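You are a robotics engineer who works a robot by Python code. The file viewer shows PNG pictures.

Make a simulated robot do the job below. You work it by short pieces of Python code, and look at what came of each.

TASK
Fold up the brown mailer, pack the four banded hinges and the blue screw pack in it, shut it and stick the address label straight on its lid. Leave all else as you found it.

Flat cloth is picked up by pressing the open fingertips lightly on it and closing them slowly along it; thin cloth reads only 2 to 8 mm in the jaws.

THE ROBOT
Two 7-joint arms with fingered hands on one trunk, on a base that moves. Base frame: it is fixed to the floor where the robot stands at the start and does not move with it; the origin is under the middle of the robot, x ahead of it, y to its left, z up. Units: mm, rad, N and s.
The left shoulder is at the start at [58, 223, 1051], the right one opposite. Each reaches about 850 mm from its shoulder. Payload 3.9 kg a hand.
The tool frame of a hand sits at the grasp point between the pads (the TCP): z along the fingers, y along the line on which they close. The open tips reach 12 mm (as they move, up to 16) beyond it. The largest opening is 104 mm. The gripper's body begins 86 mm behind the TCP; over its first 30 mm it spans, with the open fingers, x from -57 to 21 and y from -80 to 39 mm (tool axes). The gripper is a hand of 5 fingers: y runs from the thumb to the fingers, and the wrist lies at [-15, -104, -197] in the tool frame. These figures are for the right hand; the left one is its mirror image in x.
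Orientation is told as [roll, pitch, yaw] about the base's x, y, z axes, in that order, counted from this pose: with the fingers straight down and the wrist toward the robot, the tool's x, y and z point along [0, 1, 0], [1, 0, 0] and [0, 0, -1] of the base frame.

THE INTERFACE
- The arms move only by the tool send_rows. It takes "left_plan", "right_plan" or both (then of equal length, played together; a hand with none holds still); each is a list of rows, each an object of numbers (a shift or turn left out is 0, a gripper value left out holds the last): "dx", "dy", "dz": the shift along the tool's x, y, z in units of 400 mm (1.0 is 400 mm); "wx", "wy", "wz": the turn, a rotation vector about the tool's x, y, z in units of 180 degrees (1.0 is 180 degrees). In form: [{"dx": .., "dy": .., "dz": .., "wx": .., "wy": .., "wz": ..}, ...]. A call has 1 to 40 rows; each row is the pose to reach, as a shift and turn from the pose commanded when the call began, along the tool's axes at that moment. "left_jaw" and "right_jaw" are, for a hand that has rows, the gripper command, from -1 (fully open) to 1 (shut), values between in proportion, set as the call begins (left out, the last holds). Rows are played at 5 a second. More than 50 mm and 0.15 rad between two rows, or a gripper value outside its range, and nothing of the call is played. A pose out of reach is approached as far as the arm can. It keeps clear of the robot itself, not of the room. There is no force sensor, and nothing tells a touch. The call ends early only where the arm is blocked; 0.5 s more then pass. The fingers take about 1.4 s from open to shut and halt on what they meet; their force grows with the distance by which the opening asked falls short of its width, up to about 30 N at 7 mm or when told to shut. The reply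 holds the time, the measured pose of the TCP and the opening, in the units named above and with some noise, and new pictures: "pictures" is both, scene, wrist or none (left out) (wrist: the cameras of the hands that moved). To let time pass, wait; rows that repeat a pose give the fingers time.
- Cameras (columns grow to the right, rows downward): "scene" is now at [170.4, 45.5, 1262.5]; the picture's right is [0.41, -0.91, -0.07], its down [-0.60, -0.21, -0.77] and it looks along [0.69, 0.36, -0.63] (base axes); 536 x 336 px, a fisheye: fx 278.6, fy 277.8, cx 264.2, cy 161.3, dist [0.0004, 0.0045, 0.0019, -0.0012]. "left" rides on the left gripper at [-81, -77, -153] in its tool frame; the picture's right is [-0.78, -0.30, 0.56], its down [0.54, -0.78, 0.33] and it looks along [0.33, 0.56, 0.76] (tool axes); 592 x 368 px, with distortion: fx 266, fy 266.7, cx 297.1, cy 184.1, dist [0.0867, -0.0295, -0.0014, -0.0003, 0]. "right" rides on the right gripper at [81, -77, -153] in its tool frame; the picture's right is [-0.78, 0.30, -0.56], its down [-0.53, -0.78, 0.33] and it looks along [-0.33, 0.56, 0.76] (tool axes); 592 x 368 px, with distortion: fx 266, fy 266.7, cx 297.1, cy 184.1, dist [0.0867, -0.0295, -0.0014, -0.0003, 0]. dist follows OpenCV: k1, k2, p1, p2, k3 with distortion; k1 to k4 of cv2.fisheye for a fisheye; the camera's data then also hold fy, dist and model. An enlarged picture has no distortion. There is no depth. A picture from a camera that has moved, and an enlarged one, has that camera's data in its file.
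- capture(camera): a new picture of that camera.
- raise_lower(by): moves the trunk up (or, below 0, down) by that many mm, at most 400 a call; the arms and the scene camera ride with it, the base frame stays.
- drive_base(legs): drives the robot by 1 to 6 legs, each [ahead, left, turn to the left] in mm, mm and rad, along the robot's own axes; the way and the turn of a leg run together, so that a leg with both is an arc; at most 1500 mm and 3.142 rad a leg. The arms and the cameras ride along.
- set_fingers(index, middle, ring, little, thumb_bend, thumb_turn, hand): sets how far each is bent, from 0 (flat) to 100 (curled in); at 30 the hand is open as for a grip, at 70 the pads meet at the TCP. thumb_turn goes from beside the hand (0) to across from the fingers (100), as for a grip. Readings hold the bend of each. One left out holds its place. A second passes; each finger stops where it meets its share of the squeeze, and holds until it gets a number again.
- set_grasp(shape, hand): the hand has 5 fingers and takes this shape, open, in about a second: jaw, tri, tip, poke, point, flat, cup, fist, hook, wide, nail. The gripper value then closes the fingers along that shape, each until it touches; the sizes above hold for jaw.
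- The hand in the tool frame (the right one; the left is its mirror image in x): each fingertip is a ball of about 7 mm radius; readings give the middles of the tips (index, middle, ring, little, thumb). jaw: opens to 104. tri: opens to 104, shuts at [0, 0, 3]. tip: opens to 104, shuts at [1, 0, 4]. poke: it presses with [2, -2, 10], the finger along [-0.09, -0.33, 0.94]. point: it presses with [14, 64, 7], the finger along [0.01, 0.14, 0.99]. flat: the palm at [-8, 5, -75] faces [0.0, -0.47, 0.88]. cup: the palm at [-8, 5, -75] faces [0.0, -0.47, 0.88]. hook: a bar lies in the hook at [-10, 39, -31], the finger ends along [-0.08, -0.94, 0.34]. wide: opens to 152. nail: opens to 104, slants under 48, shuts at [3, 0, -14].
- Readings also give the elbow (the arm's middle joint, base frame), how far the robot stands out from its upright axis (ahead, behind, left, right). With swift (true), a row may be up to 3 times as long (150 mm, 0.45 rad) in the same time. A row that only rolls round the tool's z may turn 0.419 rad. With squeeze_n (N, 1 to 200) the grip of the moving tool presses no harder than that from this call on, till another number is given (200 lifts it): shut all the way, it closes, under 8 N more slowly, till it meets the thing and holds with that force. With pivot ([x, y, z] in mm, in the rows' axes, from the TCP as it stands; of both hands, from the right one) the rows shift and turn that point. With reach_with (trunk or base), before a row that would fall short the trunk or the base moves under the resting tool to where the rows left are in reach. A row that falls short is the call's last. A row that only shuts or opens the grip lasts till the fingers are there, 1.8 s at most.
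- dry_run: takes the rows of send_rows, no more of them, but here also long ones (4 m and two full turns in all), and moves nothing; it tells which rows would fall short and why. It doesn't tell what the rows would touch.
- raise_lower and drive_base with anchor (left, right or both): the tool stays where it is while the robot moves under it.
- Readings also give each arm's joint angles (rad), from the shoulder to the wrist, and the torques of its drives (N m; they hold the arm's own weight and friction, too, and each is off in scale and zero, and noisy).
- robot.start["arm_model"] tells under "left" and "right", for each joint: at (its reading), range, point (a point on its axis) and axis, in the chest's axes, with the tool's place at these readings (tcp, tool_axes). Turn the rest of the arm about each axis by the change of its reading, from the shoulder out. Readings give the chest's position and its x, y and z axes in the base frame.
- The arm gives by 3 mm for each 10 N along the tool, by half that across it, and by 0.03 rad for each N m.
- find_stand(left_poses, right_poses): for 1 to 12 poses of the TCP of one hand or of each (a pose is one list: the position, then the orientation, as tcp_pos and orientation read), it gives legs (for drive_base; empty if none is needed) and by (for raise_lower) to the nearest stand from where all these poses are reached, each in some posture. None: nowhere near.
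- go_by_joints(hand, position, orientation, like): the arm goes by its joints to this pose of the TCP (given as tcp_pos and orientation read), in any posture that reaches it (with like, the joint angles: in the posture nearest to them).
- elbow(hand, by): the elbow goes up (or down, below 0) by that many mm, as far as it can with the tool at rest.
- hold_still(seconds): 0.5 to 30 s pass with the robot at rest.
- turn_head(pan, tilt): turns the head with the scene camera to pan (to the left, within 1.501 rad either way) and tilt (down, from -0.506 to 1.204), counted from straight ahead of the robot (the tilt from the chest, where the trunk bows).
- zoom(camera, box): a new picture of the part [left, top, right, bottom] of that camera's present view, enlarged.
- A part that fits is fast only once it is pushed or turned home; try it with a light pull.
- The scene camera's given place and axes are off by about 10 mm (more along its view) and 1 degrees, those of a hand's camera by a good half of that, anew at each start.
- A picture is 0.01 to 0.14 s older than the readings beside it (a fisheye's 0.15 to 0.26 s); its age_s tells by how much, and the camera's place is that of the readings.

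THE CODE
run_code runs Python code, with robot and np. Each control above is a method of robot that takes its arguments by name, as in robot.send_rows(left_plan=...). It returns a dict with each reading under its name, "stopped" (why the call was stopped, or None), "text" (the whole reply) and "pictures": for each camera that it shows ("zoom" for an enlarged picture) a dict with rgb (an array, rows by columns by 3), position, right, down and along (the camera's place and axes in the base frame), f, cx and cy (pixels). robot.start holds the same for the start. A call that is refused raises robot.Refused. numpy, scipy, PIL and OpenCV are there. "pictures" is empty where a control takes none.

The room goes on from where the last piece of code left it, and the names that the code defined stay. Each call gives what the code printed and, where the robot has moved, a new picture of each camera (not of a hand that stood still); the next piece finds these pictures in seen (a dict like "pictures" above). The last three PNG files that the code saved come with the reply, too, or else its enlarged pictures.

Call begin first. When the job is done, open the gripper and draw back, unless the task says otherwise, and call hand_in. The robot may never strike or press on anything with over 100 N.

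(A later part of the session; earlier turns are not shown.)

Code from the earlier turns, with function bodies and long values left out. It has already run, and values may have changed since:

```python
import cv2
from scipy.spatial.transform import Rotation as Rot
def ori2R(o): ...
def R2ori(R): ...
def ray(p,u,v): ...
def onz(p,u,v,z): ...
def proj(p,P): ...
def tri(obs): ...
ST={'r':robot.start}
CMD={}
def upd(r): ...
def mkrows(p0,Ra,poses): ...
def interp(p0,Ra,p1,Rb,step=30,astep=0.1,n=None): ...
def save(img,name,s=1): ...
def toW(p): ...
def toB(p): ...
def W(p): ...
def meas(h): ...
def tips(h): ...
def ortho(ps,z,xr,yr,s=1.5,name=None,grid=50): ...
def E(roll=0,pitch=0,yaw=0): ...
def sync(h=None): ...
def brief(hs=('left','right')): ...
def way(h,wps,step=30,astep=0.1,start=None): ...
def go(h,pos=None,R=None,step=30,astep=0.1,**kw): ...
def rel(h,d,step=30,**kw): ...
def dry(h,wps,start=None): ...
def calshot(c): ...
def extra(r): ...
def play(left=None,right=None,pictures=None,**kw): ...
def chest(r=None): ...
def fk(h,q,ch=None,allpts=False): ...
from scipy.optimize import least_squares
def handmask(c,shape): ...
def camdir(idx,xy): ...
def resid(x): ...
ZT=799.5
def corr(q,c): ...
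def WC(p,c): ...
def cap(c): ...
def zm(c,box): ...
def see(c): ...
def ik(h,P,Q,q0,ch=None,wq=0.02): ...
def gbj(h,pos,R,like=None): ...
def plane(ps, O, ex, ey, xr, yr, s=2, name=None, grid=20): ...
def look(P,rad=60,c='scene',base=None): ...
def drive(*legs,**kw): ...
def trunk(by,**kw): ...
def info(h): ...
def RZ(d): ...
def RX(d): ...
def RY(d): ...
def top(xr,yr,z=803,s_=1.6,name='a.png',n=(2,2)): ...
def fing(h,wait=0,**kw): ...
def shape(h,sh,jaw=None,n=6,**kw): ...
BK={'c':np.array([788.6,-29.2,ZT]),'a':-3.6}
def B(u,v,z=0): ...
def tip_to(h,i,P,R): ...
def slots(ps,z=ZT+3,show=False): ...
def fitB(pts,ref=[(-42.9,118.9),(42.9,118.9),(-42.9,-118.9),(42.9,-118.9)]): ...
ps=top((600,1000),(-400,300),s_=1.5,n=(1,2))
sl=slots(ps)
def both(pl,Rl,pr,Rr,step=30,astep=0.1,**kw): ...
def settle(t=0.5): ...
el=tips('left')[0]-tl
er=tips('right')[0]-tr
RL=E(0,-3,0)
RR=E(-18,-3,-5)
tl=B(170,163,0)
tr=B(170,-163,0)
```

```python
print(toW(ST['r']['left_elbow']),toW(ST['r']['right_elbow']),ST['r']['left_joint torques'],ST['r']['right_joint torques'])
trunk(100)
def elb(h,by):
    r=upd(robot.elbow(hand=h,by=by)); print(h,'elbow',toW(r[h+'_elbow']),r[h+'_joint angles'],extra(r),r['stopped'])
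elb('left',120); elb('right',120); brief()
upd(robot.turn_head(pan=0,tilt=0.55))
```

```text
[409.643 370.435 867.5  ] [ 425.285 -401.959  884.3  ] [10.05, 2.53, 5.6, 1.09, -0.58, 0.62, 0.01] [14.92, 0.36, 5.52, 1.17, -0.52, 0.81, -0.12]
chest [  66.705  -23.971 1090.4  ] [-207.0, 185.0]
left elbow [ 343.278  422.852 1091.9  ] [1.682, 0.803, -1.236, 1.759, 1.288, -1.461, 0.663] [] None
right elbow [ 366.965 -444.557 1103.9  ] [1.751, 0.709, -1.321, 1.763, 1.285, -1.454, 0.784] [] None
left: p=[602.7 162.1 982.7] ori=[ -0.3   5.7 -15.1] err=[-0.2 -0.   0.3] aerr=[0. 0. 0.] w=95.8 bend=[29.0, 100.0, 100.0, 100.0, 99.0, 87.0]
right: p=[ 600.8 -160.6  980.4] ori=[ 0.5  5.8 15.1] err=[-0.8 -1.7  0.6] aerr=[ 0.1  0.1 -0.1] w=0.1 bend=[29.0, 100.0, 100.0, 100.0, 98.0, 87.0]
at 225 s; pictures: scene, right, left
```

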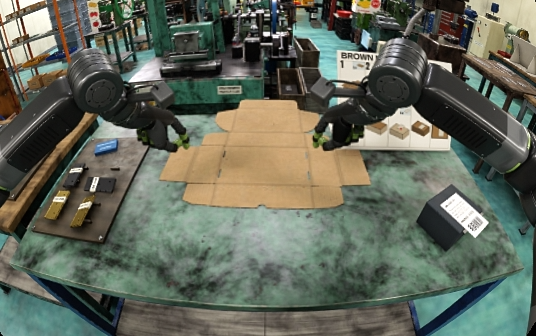

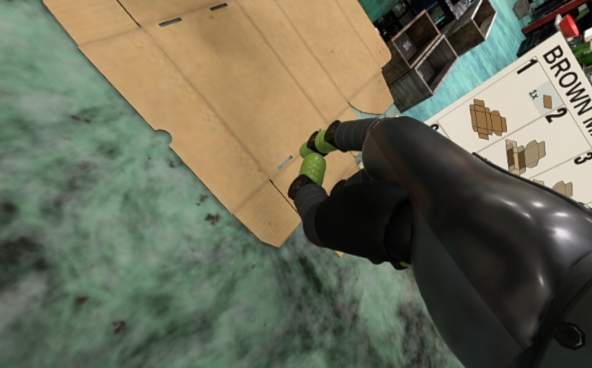

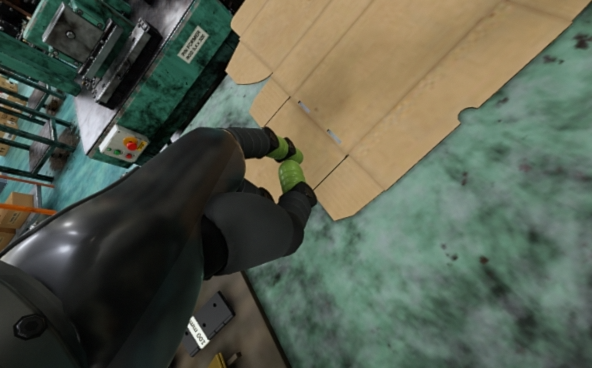

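```python
def elbows(): print('elbows',toW(ST['r']['left_elbow']).round(),toW(ST['r']['right_elbow']).round())
both([790,140,1050],RL,[790,-150,1050],RR); elbows()
trunk(-80); elbows(); brief()
both([815,140,1000],RL,[815,-150,1000],RR); elbows()
trunk(-80); elbows(); brief()
print(dry('left',[(tip_to('left',0,tl+[0,0,60],RL),RL),tip_to('left',0,tl+[0,0,6],RL)]))
print(dry('right',[(tip_to('right',0,tr+[0,0,60],RR),RR),tip_to('right',0,tr+[0,0,6],RR)]))
upd(robot.turn_head(pan=0,tilt=0.3))
```

```text
elbows [ 416.  285. 1141.] [ 424. -245. 1166.]
chest [ 103.193  -23.321 1004.5  ] [-127.0, 265.0]
elbows [456. 275. 985.] [ 464. -253. 1008.]
left: p=[789.8 140.4 968.8] ori=[ 0.2 -3.  -0.2] err=[0. 0. 0.] aerr=[0. 0. 0.] w=95.8 bend=[29.0, 100.0, 100.0, 100.0, 99.0, 87.0]
right: p=[ 788.8 -151.3  970.1] ori=[-17.9  -3.2  -5.1] err=[0. 0. 0.] aerr=[0. 0. 0.] w=0.1 bend=[29.0, 100.0, 100.0, 100.0, 98.0, 87.0]
elbows [ 462.  248. 1025.] [ 459. -221. 1050.]
chest [150.334 -22.375 907.2  ] [-47.0, 345.0]
elbows [507. 234. 890.] [ 509. -222.  910.]
left: p=[813.7 140.6 919.5] ori=[-0.1 -2.8  0.5] err=[0. 0. 0.] aerr=[0. 0. 0.] w=95.8 bend=[29.0, 100.0, 100.0, 100.0, 99.0, 87.0]
right: p=[ 813.9 -150.   920.8] ori=[-17.9  -2.9  -5.1] err=[0. 0. 0.] aerr=[0. 0. 0.] w=0.1 bend=[29.0, 100.0, 100.0, 100.0, 98.0, 87.0]
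left hand would fall short: row 1 (row 1: the arm is stretched; short by 9.0 mm and 0.0 rad; another posture of the arm reaches the last pose; with reach_with the robot looks for a place from which the rows are in reach)
left fingertips at the last pose, as now bent (base frame): [[883.0, 824.0, 807.0], [806.0, 826.0, 860.0], [798.0, 840.0, 865.0], [795.0, 851.0, 869.0], [852.0, 812.0, 832.0]]
every row is in reach
right fingertips at the last pose, as now bent (base frame): [[962.0, 508.0, 806.0], [891.0, 488.0, 863.0], [890.0, 475.0, 874.0], [892.0, 465.0, 881.0], [926.0, 512.0, 829.0]]
at 235 s; pictures: scene, right, left
```

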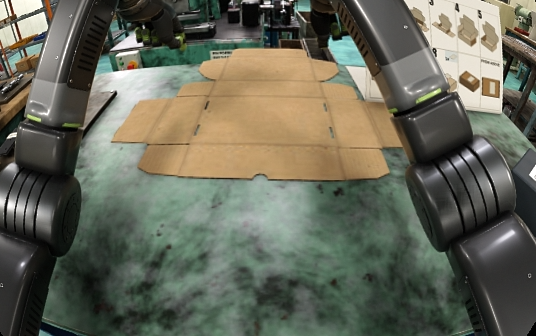

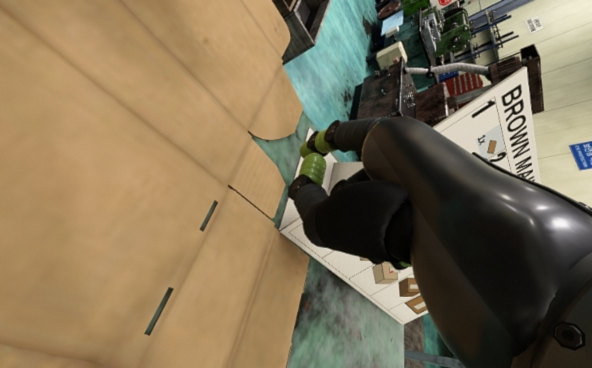

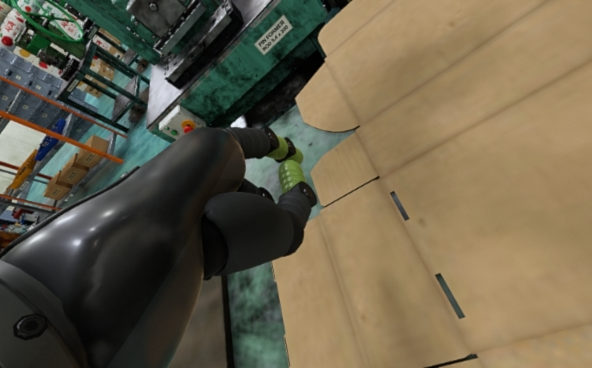

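```python
elb('left',120); elb('right',120)
fing('left',0.3,index=16); fing('right',0.3,index=16)
RL=E(0,0,0); RR=E(-18,0,-5)
both(tip_to('left',0,tl+[-25,0,70],RL),RL,tip_to('right',0,tr+[-25,0,70],RR),RR,step=15); elbows()
both(tip_to('left',0,tl+[0,0,25],RL),RL,tip_to('right',0,tr+[0,0,25],RR),RR,step=10); elbows(); settle(); info('left'); info('right')
```

```text
left elbow [ 463.643  323.058 1004.7  ] [2.372, 0.438, -1.511, 1.091, 1.347, -1.367, 0.675] [] None
right elbow [ 481.668 -283.681 1025.2  ] [2.396, 0.183, -1.618, 0.929, 1.178, -1.543, 0.682] [] None
Traceback (most recent call last):
  File "code32", line 3, in <module>
    fing('left',0.3,index=16); fing('right',0.3,index=16)
    ~~~~^^^^^^^^^^^^^^^^^^^^^
  File "code24", line 4, in fing
    if wait: r=upd(robot.hold_still(seconds=wait))
                   ~~~~~~~~~~~~~~~~^^^^^^^^^^^^^^
Refused: 0.3 is not a number from 0.5 to 30
at 240 s; pictures: scene, left
```

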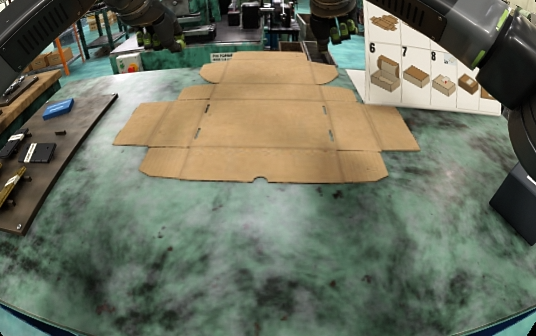

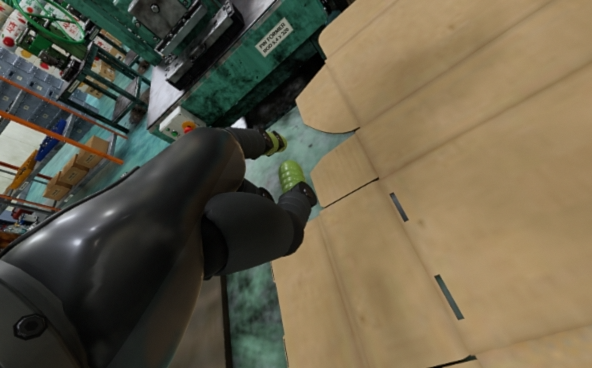

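```python
fing('right',0.5,index=16); print(ST['r']['left_fingertips'])
RL=E(0,2,0); RR=E(-18,2,-5)
both(tip_to('left',0,tl+[-25,0,70],RL),RL,tip_to('right',0,tr+[-25,0,70],RR),RR,step=15); elbows()
both(tip_to('left',0,tl+[0,0,25],RL),RL,tip_to('right',0,tr+[0,0,25],RR),RR,step=10); elbows(); settle(); info('left'); info('right')
z=look(tr+[0,0,20],90); save(z['rgb'],'a.png')
```

```text
right [17.0, 100.0, 100.0, 100.0, 98.0, 87.0] [[8.4, 78.6, -6.3], [-10.4, -6.5, -57.0], [-24.8, -10.4, -62.8], [-36.8, -9.8, -67.0], [17.4, 29.9, -27.1]]
[[-9.6, 78.5, -7.3], [10.1, -7.3, -57.0], [25.0, -10.2, -62.4], [37.4, -10.0, -67.1], [-16.4, 31.3, -27.3]]
elbows [494. 240. 984.] [ 494. -279.  993.]
elbows [501. 186. 960.] [ 503. -248.  971.]
left cmd [897.8 133.8 819.9] err [ 2.9 -0.2 -1.4] tipz [23.7 76.2 81.7 86.4 45.3] tq [14.76, 0.33, 1.99, 0.23, -0.27, 0.76, 0.03]
right cmd [ 879.5 -204.4  823.8] err [ 3.2 -0.  -0. ] tipz [24.7 81.9 92.  99.7 43.5] tq [21.25, -0.99, 2.96, -1.38, -0.69, 0.76, -0.11]
at 247 s; pictures: scene, right, left, a.png
```

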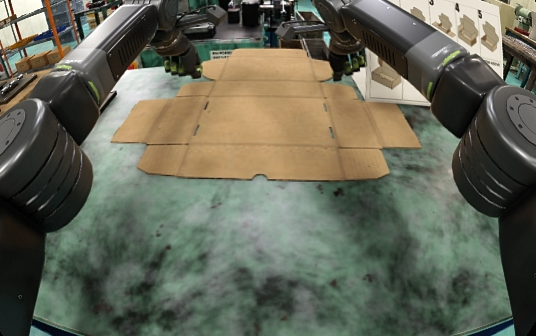

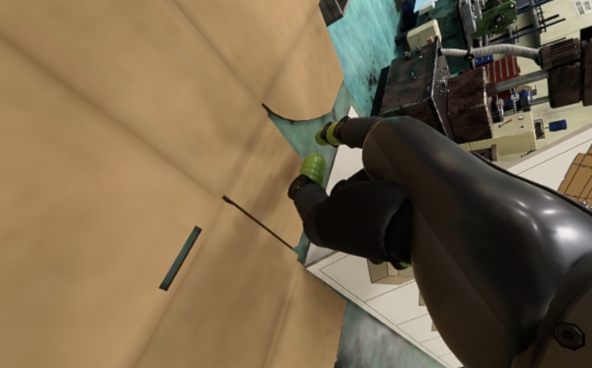

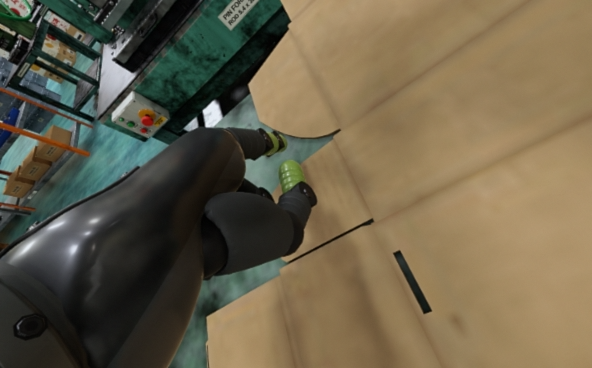

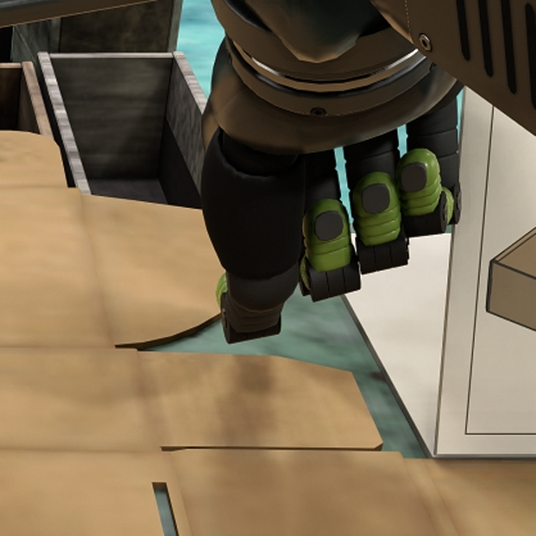

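```python
both(tip_to('left',0,tl+[-3,-2,6],RL),RL,tip_to('right',0,tr+[-3,3,6],RR),RR,step=5); settle(); info('left'); info('right')
both(CMD['left'][0]-[72,0,0],RL,CMD['right'][0]-[66,0,0],RR,step=5); info('left'); info('right'); elbows()
```

```text
left cmd [894.8 131.8 800.9] err [ 0.5 -0.9  0.3] tipz [ 8.6 58.9 64.3 69.  28. ] tq [15.13, -0.01, 3.6, 0.34, -0.41, 0.65, 0.07]
right cmd [ 876.5 -201.4  804.8] err [ 1.3  0.1 -0.6] tipz [ 7.1 62.3 72.4 80.1 24. ] tq [21.4, -0.97, 3.72, -1.29, -0.67, 0.55, -0.14]
left cmd [822.8 131.8 800.9] err [ 0.1 -1.3  0.4] tipz [ 8.2 58.9 64.3 69.  28.3] tq [12.42, -1.92, 6.5, -0.41, -0.45, 0.21, -0.05]
right cmd [ 810.5 -201.4  804.8] err [0.5 0.9 1.1] tipz [ 9.3 64.  74.1 81.8 25.8] tq [17.15, -0.86, 5.34, -1.43, -0.45, 0.33, -0.21]
elbows [480. 327. 948.] [ 485. -346.  978.]
at 254 s; pictures: scene, right, left
```

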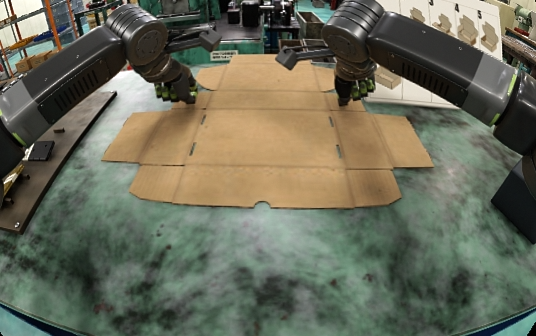

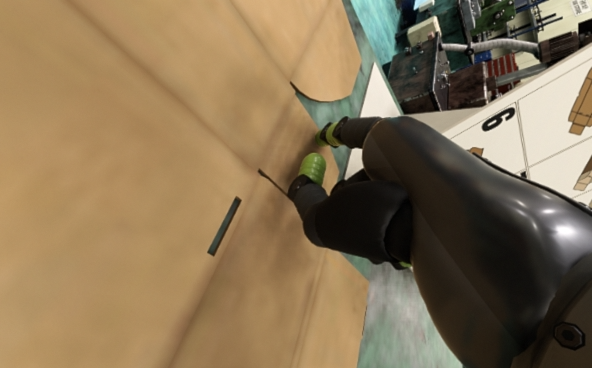

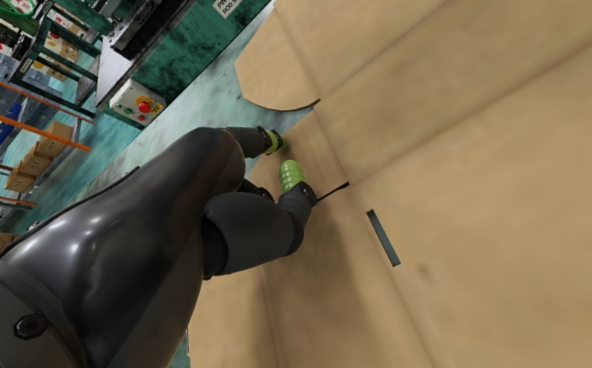

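```python
def trunkA(by,anchor='both'):
    old=dict(CMD)
    r=upd(robot.raise_lower(by=by,anchor=anchor))
    if extra(r) or r['stopped']: print(extra(r),r['stopped'])
    settle(); print('chest',chest()[0]); brief(); elbows()
trunkA(90); info('left'); info('right')
```

```text
chest [ 100.736  -22.464 1012.5  ]
left: p=[823.  131.5 801.4] ori=[-0.2  1.8  0. ] err=[ 0.2 -0.3  0.5] aerr=[-0.2 -0.2  0. ] w=43.2 bend=[7.0, 100.0, 100.0, 100.0, 99.0, 87.0]
right: p=[ 810.1 -200.8  804.7] ori=[-18.3   2.   -5. ] err=[-0.4  0.6 -0.1] aerr=[-0.3  0.  -0. ] w=41.3 bend=[10.0, 100.0, 100.0, 100.0, 98.0, 87.0]
elbows [ 453.  287. 1014.] [ 458. -303. 1032.]
left cmd [822.8 131.8 800.9] err [ 0.2 -0.3  0.5] tipz [14.  59.1 64.5 69.2 28.2] tq [14.3, -0.91, 6.04, -0.06, -0.66, 0.62, 0.05]
right cmd [ 810.5 -201.4  804.8] err [-0.4  0.6 -0.1] tipz [10.3 62.8 72.9 80.7 24.4] tq [21.02, -1.4, 5.06, -1.42, -0.74, 0.5, -0.14]
at 256 s; pictures: scene, right, left
```

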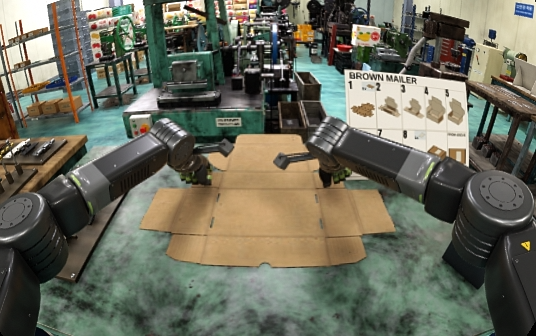

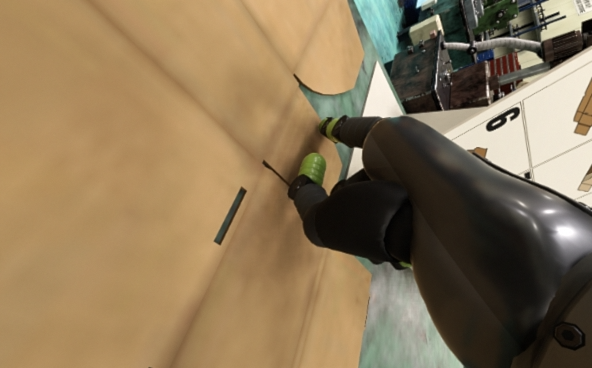

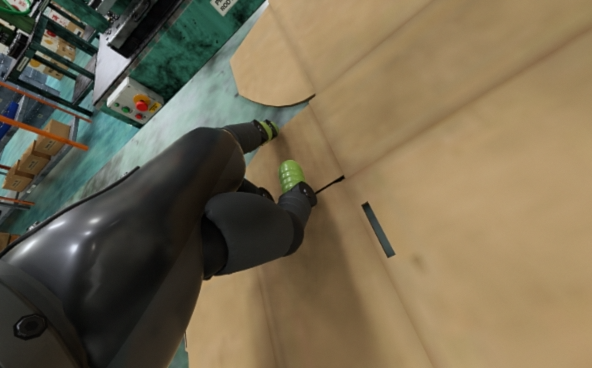

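```python
both(CMD['left'][0]+[0,0,50],RL,CMD['right'][0]+[0,0,50],RR)
shape('left','point',n=2); shape('right','point',n=2)
both([700,170,900],E(0,0,-10),[700,-190,900],E(0,0,10)); elbows()
trunk(70); elbows()
upd(robot.turn_head(pan=0,tilt=0.6)); settle()
BK['c']=np.array([725,-29,ZT]); BK['a']=-2
ps=top((500,950),(-400,300),s_=1.5,n=(1,2))
sl=slots(ps); print(sl); fitB(sl)
```

```text
left point [29.0, 100.0, 100.0, 100.0, 99.0, 87.0] [[-14.4, 61.9, 0.5], [10.1, -7.3, -57.0], [25.0, -10.2, -62.4], [37.4, -10.0, -67.1], [-16.4, 31.3, -27.3]] 96.1
right point [29.0, 100.0, 100.0, 100.0, 98.0, 87.0] [[12.9, 59.3, 2.9], [-10.4, -6.5, -57.0], [-24.8, -10.4, -62.8], [-36.8, -9.8, -67.0], [17.4, 29.9, -27.1]] 0.0
elbows [ 379.  409. 1055.] [ 391. -442. 1068.]
chest [  66.535  -23.501 1090.   ] [-207.0, 185.0]
elbows [ 380.  372. 1037.] [ 390. -403. 1045.]
[None, None, None, None]
code27:17: RuntimeWarning: Mean of empty slice.
  a=A-A.mean(0); p=P-P.mean(0); ang=np.arctan2((a[:,0]*p[:,1]-a[:,1]*p[:,0]).sum(),(a*p).sum())
numpy/_core/_methods.py:144: RuntimeWarning: invalid value encountered in scalar divide
  ret = ret.dtype.type(ret / rcount)
Traceback (most recent call last):
  File "code36", line 9, in <module>
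    sl=slots(ps); print(sl); fitB(sl)
                             ~~~~^^^^
  File "code27", line 17, in fitB
    a=A-A.mean(0); p=P-P.mean(0); ang=np.arctan2((a[:,0]*p[:,1]-a[:,1]*p[:,0]).sum(),(a*p).sum())
                                                  ~^^^^^
IndexError: too many indices for array: array is 1-dimensional, but 2 were indexed
at 269 s; pictures: scene, right, left, a.png
```

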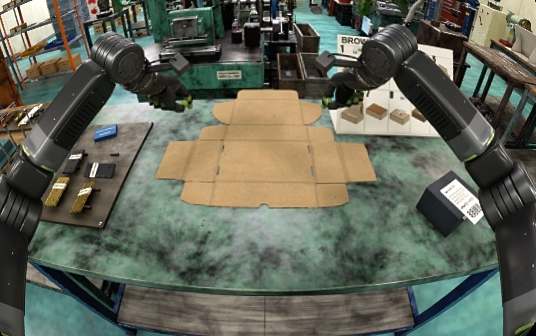

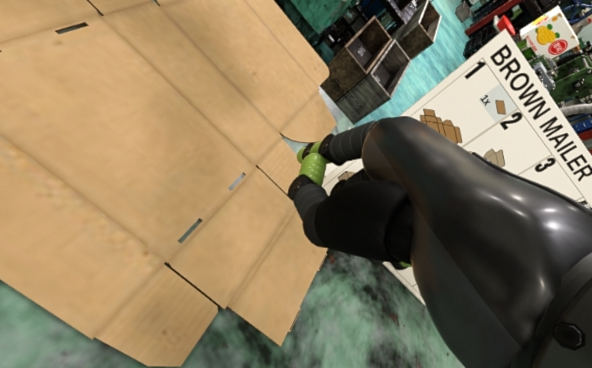

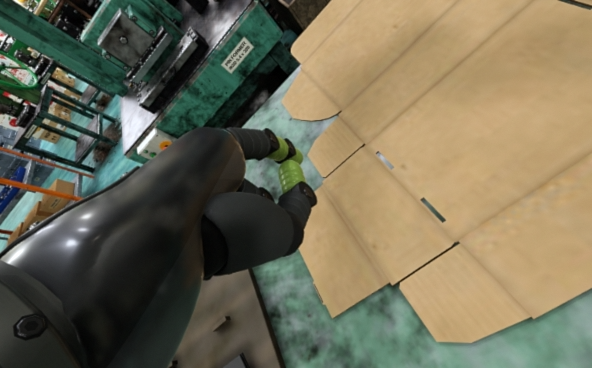

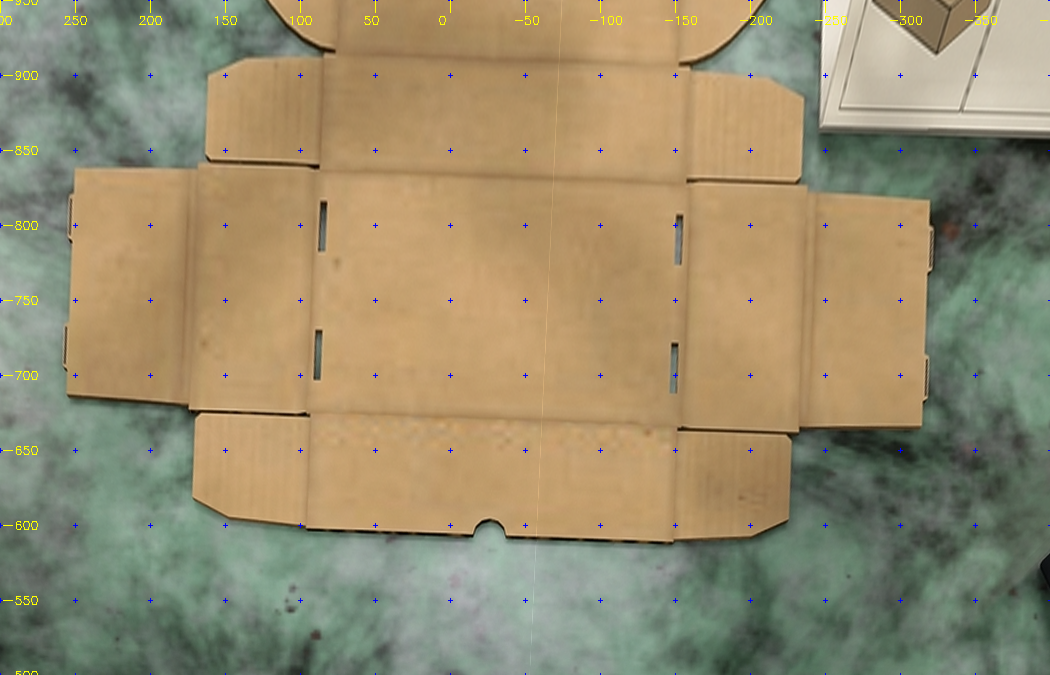

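```python
BK['c']=np.array([752,-32,ZT]); sl=slots(ps); fitB(sl)
RL=E(0,2,0); RR=E(0,2,0)
tl=B(92,228,0); tr=B(92,-228,0)
both(tip_to('left',0,tl+[0,0,40],RL),RL,tip_to('right',0,tr+[0,0,40],RR),RR,step=25); elbows()
both(tip_to('left',0,tl+[0,0,14],RL),RL,tip_to('right',0,tr+[0,0,14],RR),RR,step=10); settle(); info('left'); info('right')
both(tip_to('left',0,tl+[0,0,5.5],RL),RL,tip_to('right',0,tr+[0,0,5.5],RR),RR,step=4); settle(); info('left'); info('right')
both(tip_to('left',0,[735,205,ZT+5.5],RL),RL,tip_to('right',0,[730,-251,ZT+5.5],RR),RR,step=6); info('left'); info('right'); elbows()
```

```text
fit [751.876 -31.918] -2.12593449789406 res 0.2 4
elbows [ 402.  312. 1009.] [ 389. -385. 1003.]
left cmd [790.4 206.9 816.2] err [ 0.3  0.1 -1.2] tipz [12.7 72.8 78.3 83.  41.6] tq [13.96, 1.32, 5.31, 2.57, -0.42, 0.71, 0.02]
right cmd [ 776.2 -276.1  818.5] err [ 2.  -0.3 -0.5] tipz [13.6 75.7 81.6 85.7 44.6] tq [19.61, 0.65, 5.35, 3.39, -0.34, 0.92, -0.12]
left cmd [790.4 206.9 807.7] err [ 0.9  0.2 -0.4] tipz [ 6.2 65.  70.5 75.3 34.1] tq [12.8, 1.78, 4.7, 2.46, -0.38, 0.4, 0.02]
right cmd [ 776.2 -276.1  810. ] err [-0.3 -0.2 -1.9] tipz [ 8.8 65.7 71.6 75.7 34.7] tq [20.13, 0.4, 5.41, 3.34, -0.33, 0.86, -0.13]
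left cmd [671.4 218.5 806.7] err [0.8 0.2 0.7] tipz [ 6.3 65.1 70.6 75.3 34.3] tq [9.4, 4.63, 5.97, 1.89, -0.14, -0.2, -0.03]
right cmd [ 664.3 -264.4  804.9] err [3.5 1.  2.7] tipz [ 6.9 65.2 71.  75.1 34.7] tq [12.14, 1.92, 4.5, 1.78, 0.2, -0.08, -0.29]
elbows [326. 407. 969.] [ 323. -460.  968.]
at 280 s; pictures: scene, right, left
```

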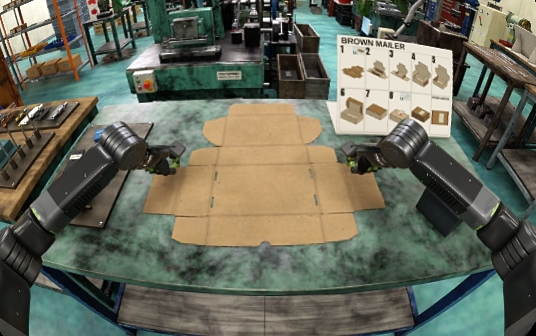

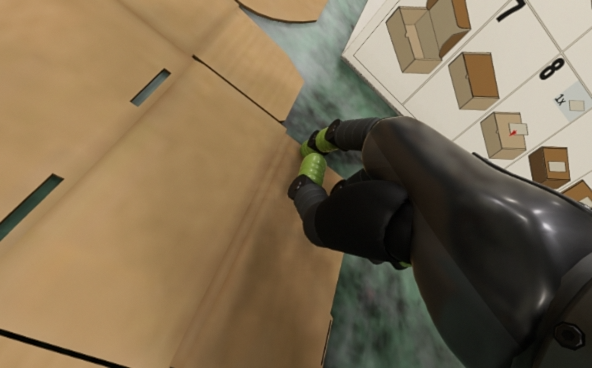

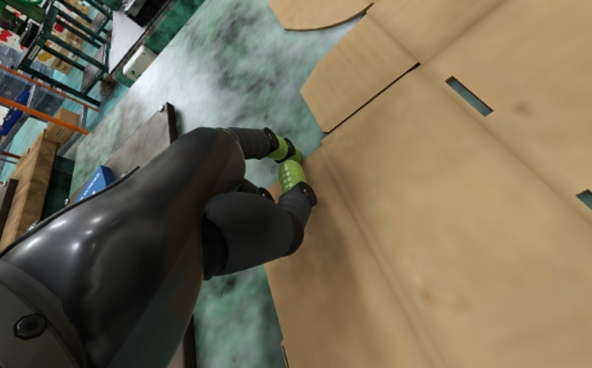

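```python
elb('left',100); elb('right',100); info('left'); info('right')
both(tip_to('left',0,[575,212,ZT+6],RL),RL,tip_to('right',0,[571,-244,ZT+6],RR),RR,step=6); info('left'); info('right'); elbows()
both(CMD['left'][0]+[10,0,30],RL,CMD['right'][0]+[10,0,30],RR,step=15)
both([540,260,980],RL,[540,-260,990],RR); elbows()
drive([-70,0,0]); trunk(70)
upd(robot.turn_head(pan=0,tilt=0.8)); settle()
BK['c']=np.array([488,-16,ZT]); BK['a']=-0.5
ps=top((300,920),(-380,360),s_=1.4,n=(2,2))
sl=slots(ps); print(sl); fitB(sl)
```

```text
left elbow [ 342.815  422.366 1069.1  ] [1.634, 0.805, -1.73, 1.557, 1.023, -0.955, 0.965] [] None
right elbow [ 340.921 -472.247 1073.   ] [1.644, 0.826, -1.751, 1.595, 1.009, -0.948, 0.997] [] None
left cmd [671.4 218.5 806.7] err [0.7 0.4 0.9] tipz [ 6.7 65.3 70.8 75.4 34.5] tq [9.14, 1.01, 5.79, 0.14, -0.25, -0.26, -0.05]
right cmd [ 664.3 -264.4  804.9] err [2.2 0.8 3.4] tipz [ 7.3 65.9 71.6 75.8 35.4] tq [12.68, -0.09, 4.83, 0.53, 0.04, -0.03, -0.25]
left cmd [513.6 225.5 807.3] err [-0.7  1.5 -1. ] tipz [ 4.5 64.  69.4 74.1 33.2] tq [6.13, 1.19, 5.56, 1.04, -0.04, -0.2, -0.08]
right cmd [ 508.9 -258.2  808. ] err [ 0.3 -0.4  3.3] tipz [10.4 68.9 74.8 78.9 38.1] tq [9.68, -0.31, 5.17, 1.08, -0.17, 0.27, -0.23]
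elbows [ 253.  489. 1071.] [ 265. -534. 1075.]
elbows [ 240.  492. 1125.] [ 272. -522. 1141.]
robot at [-12.458 -21.913] 0.006000000000000005
chest [ -25.492  -23.153 1164.1  ] [-280.0, 112.0]
[array([446.689,  97.22 ]), array([532.313,  99.111]), array([ 451.91 , -140.394]), array([ 537.826, -138.413])]
fit [492.185 -20.619] 1.2939709464302782 res 0.1 4
at 299 s; pictures: scene, right, left, a.png
```

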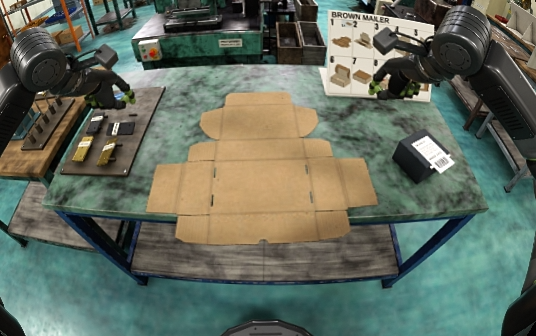

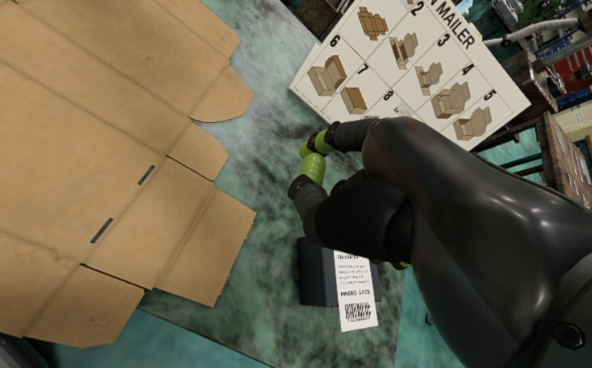

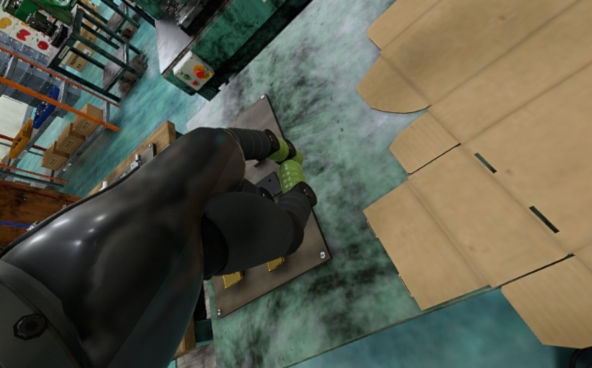

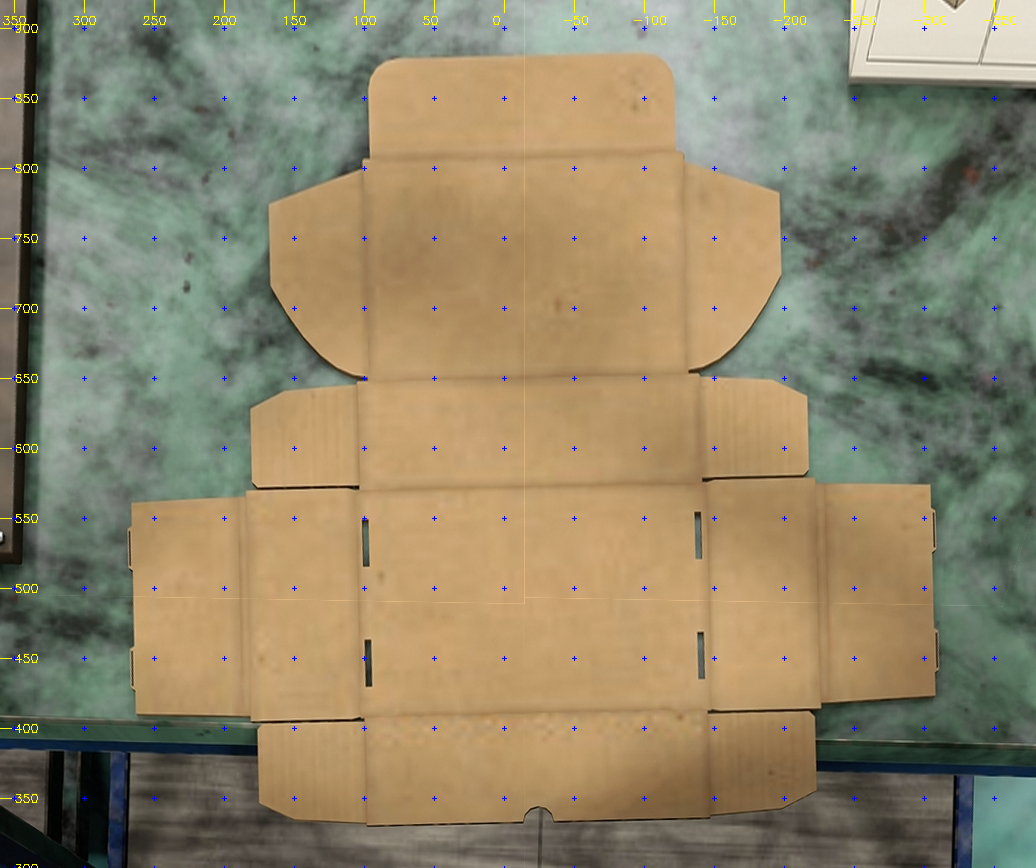

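```python
def Bview(ps,ur,vr,z=3,s=3,name='a.png',grid=10):
    R=RZ(BK['a'])
    return plane(ps,B(0,0,z),-R[:,1],R[:,0],(-vr[1],-vr[0]),ur,s,name,grid)
s=cap('scene')
zs=[look(B(u,v),75,base=s) for u,v in [(-100,150),(-40,240),(50,240),(110,150),(230,140),(340,90),(-100,40),(0,100),(110,40),(230,40)]]
_=Bview([s]+zs,(-170,170),(0,300),name='a.png',s=3.3,grid=20)
_=Bview([s]+zs,(140,400),(0,200),name='b.png',s=3.3,grid=20)
z=look(B(-43,288,3),25,'left'); save(z['rgb'],'c.png')
```

```text
at 299 s; pictures: a.png, b.png, c.png
```

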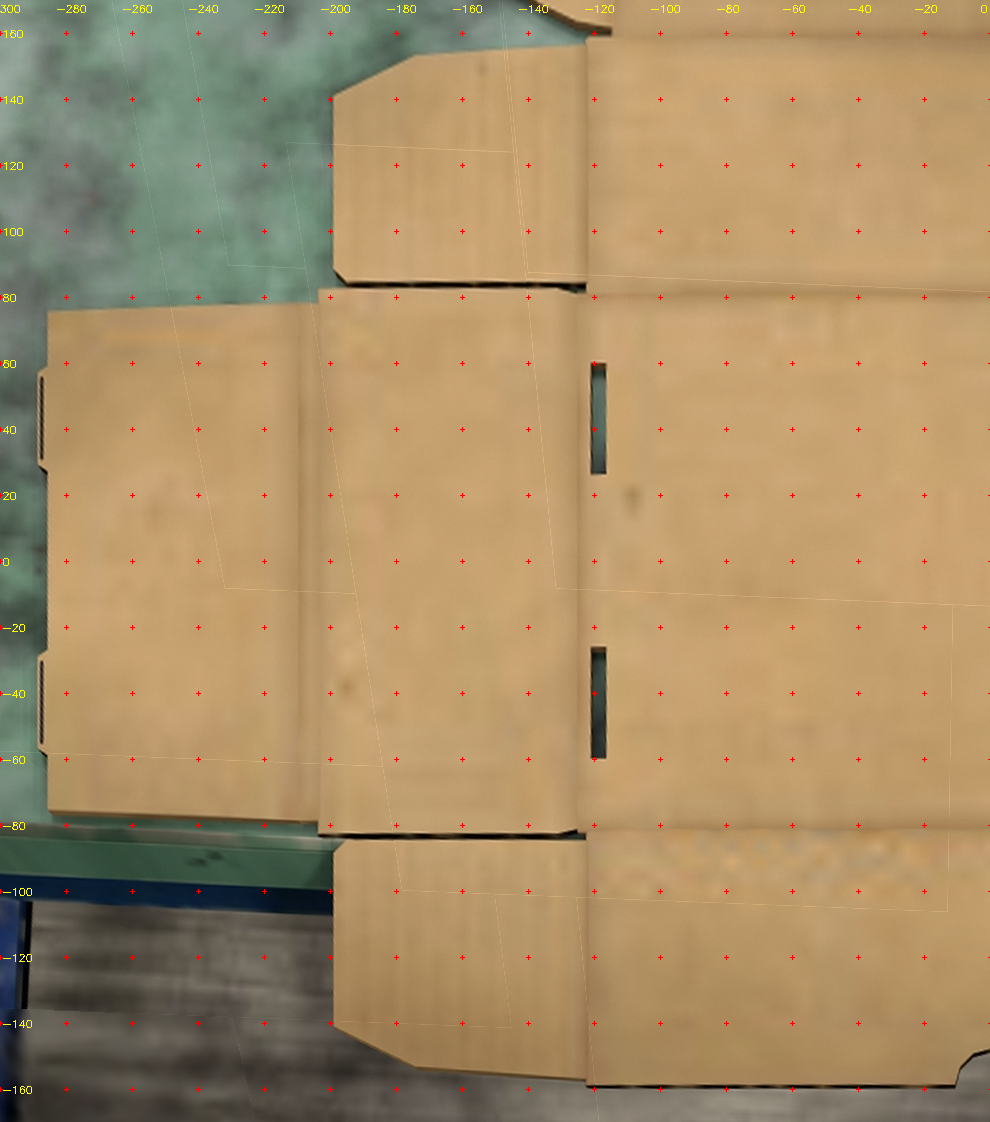

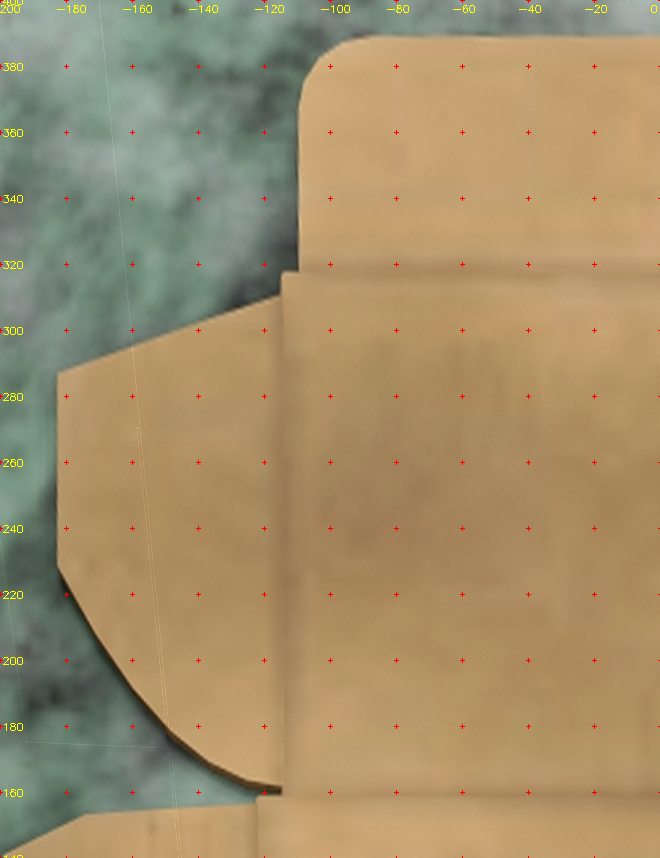

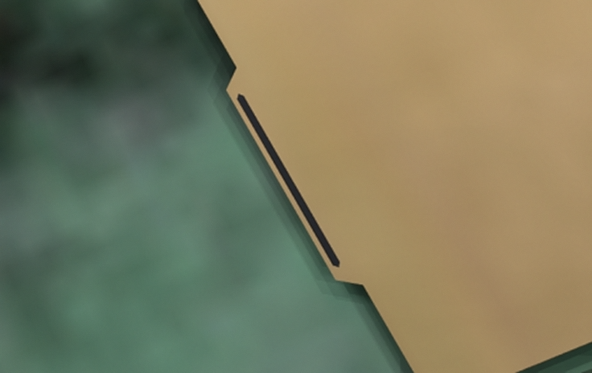

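```python
ANG=dict(F=0,K=0,FL=0,FR=0,KL=0,KR=0,SL=0,SR=0,PL=0,PR=0,IL=0,IR=0,L=0,T=0,DL=0,DR=0)
def hingeT(p,ax,deg):
    R=Rot.from_rotvec(np.array(ax,float)*np.radians(deg)).as_matrix(); T=np.eye(4); T[:3,:3]=R; p=np.array([p[0],p[1],1.5]); T[:3,3]=p-R@p; return T
def frames(A=None):
    A={**ANG,**(A or {})}; T={}
    T0=np.eye(4); T0[:3,:3]=RZ(BK['a'])@BK.get('tilt',np.eye(3)); T0[:3,3]=BK['c']; T['B']=T0
    T['F']=T0@hingeT((-81,0),(0,1,0),A['F']); T['K']=T0@hingeT((81,0),(0,-1,0),A['K'])
    T['L']=T['K']@hingeT((159,0),(0,-1,0),A['L']); T['T']=T['L']@hingeT((317.5,0),(0,-1,0),A['T'])
    for n,s in (('L',1),('R',-1)):
        T['F'+n]=T['F']@hingeT((0,122.5*s),(s,0,0),A['F'+n]); T['K'+n]=T['K']@hingeT((0,122.5*s),(s,0,0),A['K'+n])
        T['S'+n]=T0@hingeT((0,125*s),(s,0,0),A['S'+n]); T['P'+n]=T['S'+n]@hingeT((0,203.5*s),(s,0,0),A['P'+n]); T['I'+n]=T['P'+n]@hingeT((0,209.5*s),(s,0,0),A['I'+n])
        T['D'+n]=T['L']@hingeT((0,114.5*s),(s,0,0),A['D'+n])
    return T
POLY={'B':[(-81,-125),(-81,125),(81,125),(81,-125)],'F':[(-81,-122.5),(-159,-122.5),(-159,122.5),(-81,122.5)],'K':[(81,-122.5),(159,-122.5),(159,122.5),(81,122.5)],
 'L':[(159,-114.5),(317.5,-114.5),(317.5,114.5),(159,114.5)],'T':[(317.5,-109.5),(366,-109.5),(382,-103),(389,-87),(389,87),(382,103),(366,109.5),(317.5,109.5)]}
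for n,s in (('L',1),('R',-1)):
    ear=[(84,122.5),(84,196),(88,199),(141,199),(153,175),(157,122.5)]
    POLY['K'+n]=[(u,v*s) for u,v in ear]; POLY['F'+n]=[(-u,v*s) for u,v in ear]
    POLY['S'+n]=[(-82.5,125*s),(-82.5,203.5*s),(82.5,203.5*s),(82.5,125*s)]
    POLY['P'+n]=[(-79,203.5*s),(-79,209.5*s),(79,209.5*s),(79,203.5*s)]
    POLY['I'+n]=[(-79,209.5*s),(-76,285.5*s),(76,285.5*s),(79,209.5*s)]
    POLY['D'+n]=[(u,v*s) for u,v in [(161,114.5),(163,125),(169,137),(179,149),(191,160),(208,171),(229,182.5),(287,182.5),(311,114.5)]]
def PP(k,u,v,n=0,A=None):
    "world point of panel k at flat coords u,v, n mm toward its inner face from the mid plane"
    return (frames(A)[k]@np.array([u,v,1.5+n,1]))[:3]
def overlay(p,A=None,keys=None,name=None,s=1,pts=None):
    im=np.ascontiguousarray(p['rgb']).copy()
    if s!=1: im=cv2.resize(im,None,fx=s,fy=s,interpolation=cv2.INTER_CUBIC)
    T=frames(A)
    for k in keys or POLY:
        q=np.array(POLY[k]+POLY[k][:1],float); q=np.vstack([np.linspace(q[i],q[i+1],8) for i in range(len(q)-1)])
        P=(np.c_[q,np.full(len(q),1.5),np.ones(len(q))]@T[k].T)[:,:3]
        if ((P-p['position'])@p['along']).min()<20: continue
        uv=(proj(p,P)+0.5)*s-0.5; cv2.polylines(im,[np.round(np.clip(uv,-3000,3000)*8).astype(np.int32)],False,(255,0,0) if k[0] in 'BFKS' else (0,0,255),1,cv2.LINE_AA,3)
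    for P in (pts if pts is not None else []):
        uv=(proj(p,P)[0]+0.5)*s-0.5; cv2.drawMarker(im,(int(uv[0]),int(uv[1])),(255,0,255),0,9,1)
    if name: save(im,name)
    return im
def fitang(k,obs,x0=None):
    "obs: list of (pic,u_px,v_px,panel,u,v); k: list of angle names"
    def f(x):
        A=dict(zip(k,x)); return np.concatenate([proj(p,PP(pk,u,v,0,A))[0]-[a,b] for p,a,b,pk,u,v in obs])
    s=least_squares(f,x0 if x0 is not None else [ANG[i] for i in k]); print(dict(zip(k,s.x.round(1))),'res',f(s.x).round(1)); ANG.update(zip(k,s.x))
shape('left','jaw',-1,n=3); shape('right','flat',n=3)
RLh=E(0,-1,-88)
go('left',B(35,35,80),RLh); elbows()
Rf=E(0,-35,40)
tw=lambda th,r=62,v=-50: PP('F',-81-r,v,-9.5,{'F':th})
print(dry('right',[(tip_to('right',1,[290,-90,900],Rf),Rf),tip_to('right',1,[290,-90,770],Rf),tip_to('right',1,tw(0)-[0,0,15],Rf),tip_to('right',1,tw(60),Rf),tip_to('right',1,tw(120),Rf)]))
```

```text
left jaw [30.0, 30.0, 30.0, 30.0, 30.0, 97.0] [[-7.0, 57.9, 3.2], [10.7, 58.3, 4.2], [27.8, 58.3, 1.2], [43.4, 55.8, -19.2], [-0.1, -59.5, 1.8]] 103.4
right flat [0.0, 0.0, 0.0, 0.0, 32.0, 0.0] [[12.7, 96.1, -24.7], [-11.6, 106.1, -18.6], [-31.4, 98.5, -23.5], [-55.1, 76.2, -36.5], [41.3, 57.2, -47.3]] 95.9
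elbows [ 298.  303. 1037.] [ 219. -500. 1131.]
right hand would fall short: row 1, 2, 3, 4 (row 1: joint 4 at its end (1 is at the shoulder); short by 45.0 mm and 0.105 rad; another posture of the arm reaches the last pose; with reach_with the robot looks for a place from which the rows are in reach)
right fingertips at the last pose, as now bent (base frame): [[394.0, 480.0, 859.0], [420.0, 478.0, 860.0], [432.0, 458.0, 859.0], [438.0, 425.0, 857.0], [345.0, 459.0, 854.0]]
at 309 s; pictures: scene, right, left
```

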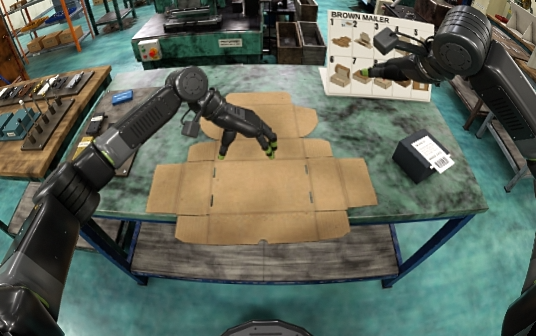

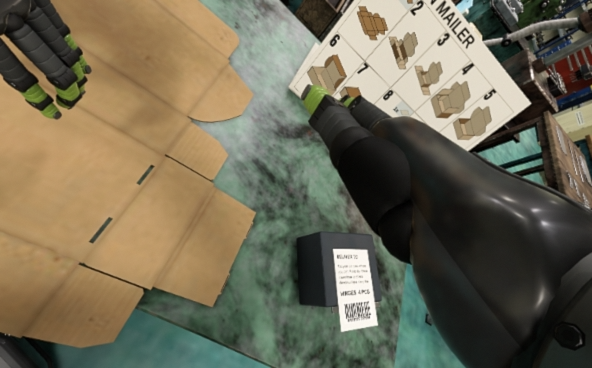

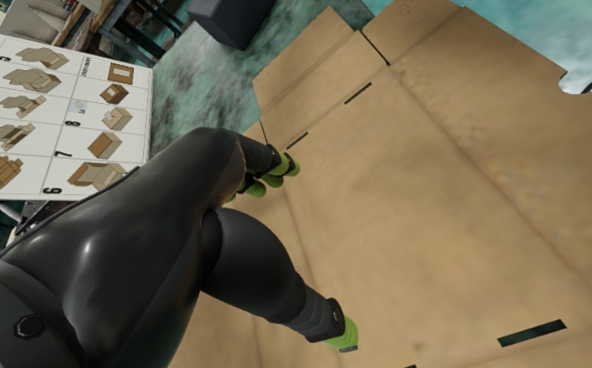

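```python
go('left',B(35,35,100),RLh)
drive([-75,0,0]); trunk(-30); elbows()
RLh=E(0,-1,-88)
print(dry('left',[(B(30,35,60),RLh),B(30,35,10)]))
Rf=E(0,-33,40)
print(dry('right',[(tip_to('right',1,[300,-90,900],Rf),Rf),tip_to('right',1,[300,-90,775],Rf),tip_to('right',1,tw(0)-[0,0,15],Rf),tip_to('right',1,tw(60),Rf),tip_to('right',1,tw(120),Rf)]))
```

```text
robot at [-84.329 -24.389] 0.0050000000000000044
chest [ -92.32   -24.871 1133.3  ] [-250.0, 142.0]
elbows [221. 284. 973.] [ 165. -482. 1052.]
every row is in reach
left fingertips at the last pose, as now bent (base frame): [[489.0, 529.0, 808.0], [507.0, 534.0, 808.0], [523.0, 540.0, 811.0], [536.0, 547.0, 831.0], [457.0, 643.0, 807.0]]
right hand would fall short: row 2, 3 (row 2: joint 4 at its end (1 is at the shoulder); short by 141.0 mm and 0.436 rad; another posture of the arm reaches the last pose; with reach_with the robot looks for a place from which the rows are in reach)
right fingertips at the last pose, as now bent (base frame): [[394.0, 482.0, 860.0], [420.0, 479.0, 861.0], [433.0, 460.0, 860.0], [438.0, 426.0, 858.0], [346.0, 460.0, 857.0]]
at 315 s; pictures: scene, right, left
```

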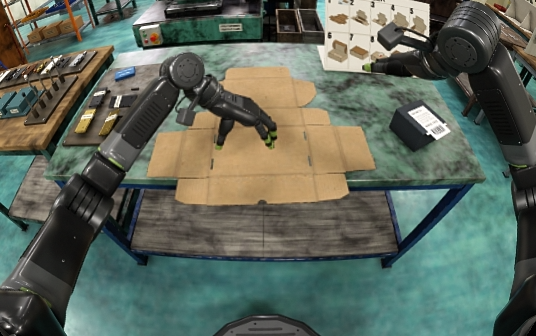

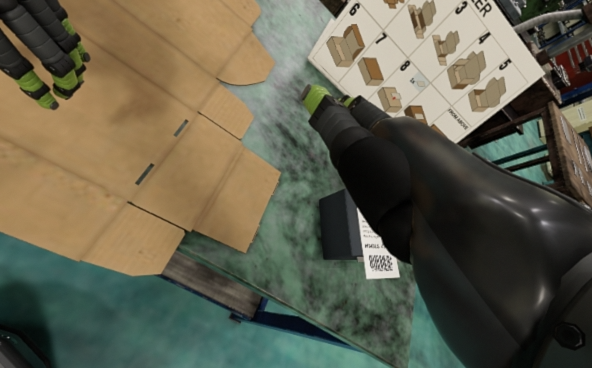

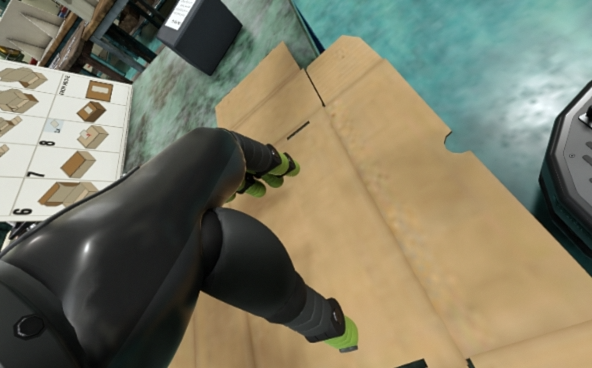

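```python
def dry(h,wps,short=True,step=60,astep=0.3):
    poses=way(h,wps,step,astep)
    while len(poses)>40: step*=1.3; astep*=1.3; poses=way(h,wps,step,astep)
    t=robot.dry_run(**{h+'_plan':mkrows(*CMD[h],poses)})['text']
    return f'[{len(poses)}] '+t.split('\n')[0][:330]
print(ST['r']['right_joint angles'])
for pit,yaw in [(-33,20),(-33,40),(-33,65),(-25,30),(-25,55),(-20,45)]:
    Rf=E(0,pit,yaw)
    print(pit,yaw,dry('right',[(tip_to('right',1,[320,-90,900],Rf),Rf),tip_to('right',1,[315,-80,850],Rf),tip_to('right',1,[315,-80,780],Rf),tip_to('right',1,tw(0)-[0,0,10],Rf),tip_to('right',1,tw(60),Rf),tip_to('right',1,tw(120),Rf)]))
```

```text
[1.229, 0.833, -0.679, 2.033, 1.012, -1.834, 0.826]
-33 20 [13] right hand would fall short: row 3, 4, 5, 6, 7, 8 (row 3: joint 4 at its end (1 is at the shoulder); short by 37.0 mm and 0.087 rad; another posture of the arm reaches the last pose; with reach_with the robot looks for a place from which the rows are in reach)
-33 40 [13] every row is in reach
-33 65 [13] every row is in reach
-25 30 [13] right hand would fall short: row 3, 4, 5, 6, 7 (row 3: joint 4 at its end (1 is at the shoulder); short by 18.0 mm and 0.052 rad; another posture of the arm reaches the last pose; with reach_with the robot looks for a place from which the rows are in reach)
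-25 55 [13] every row is in reach
-20 45 [13] every row is in reach
at 315 s; pictures: scene
```

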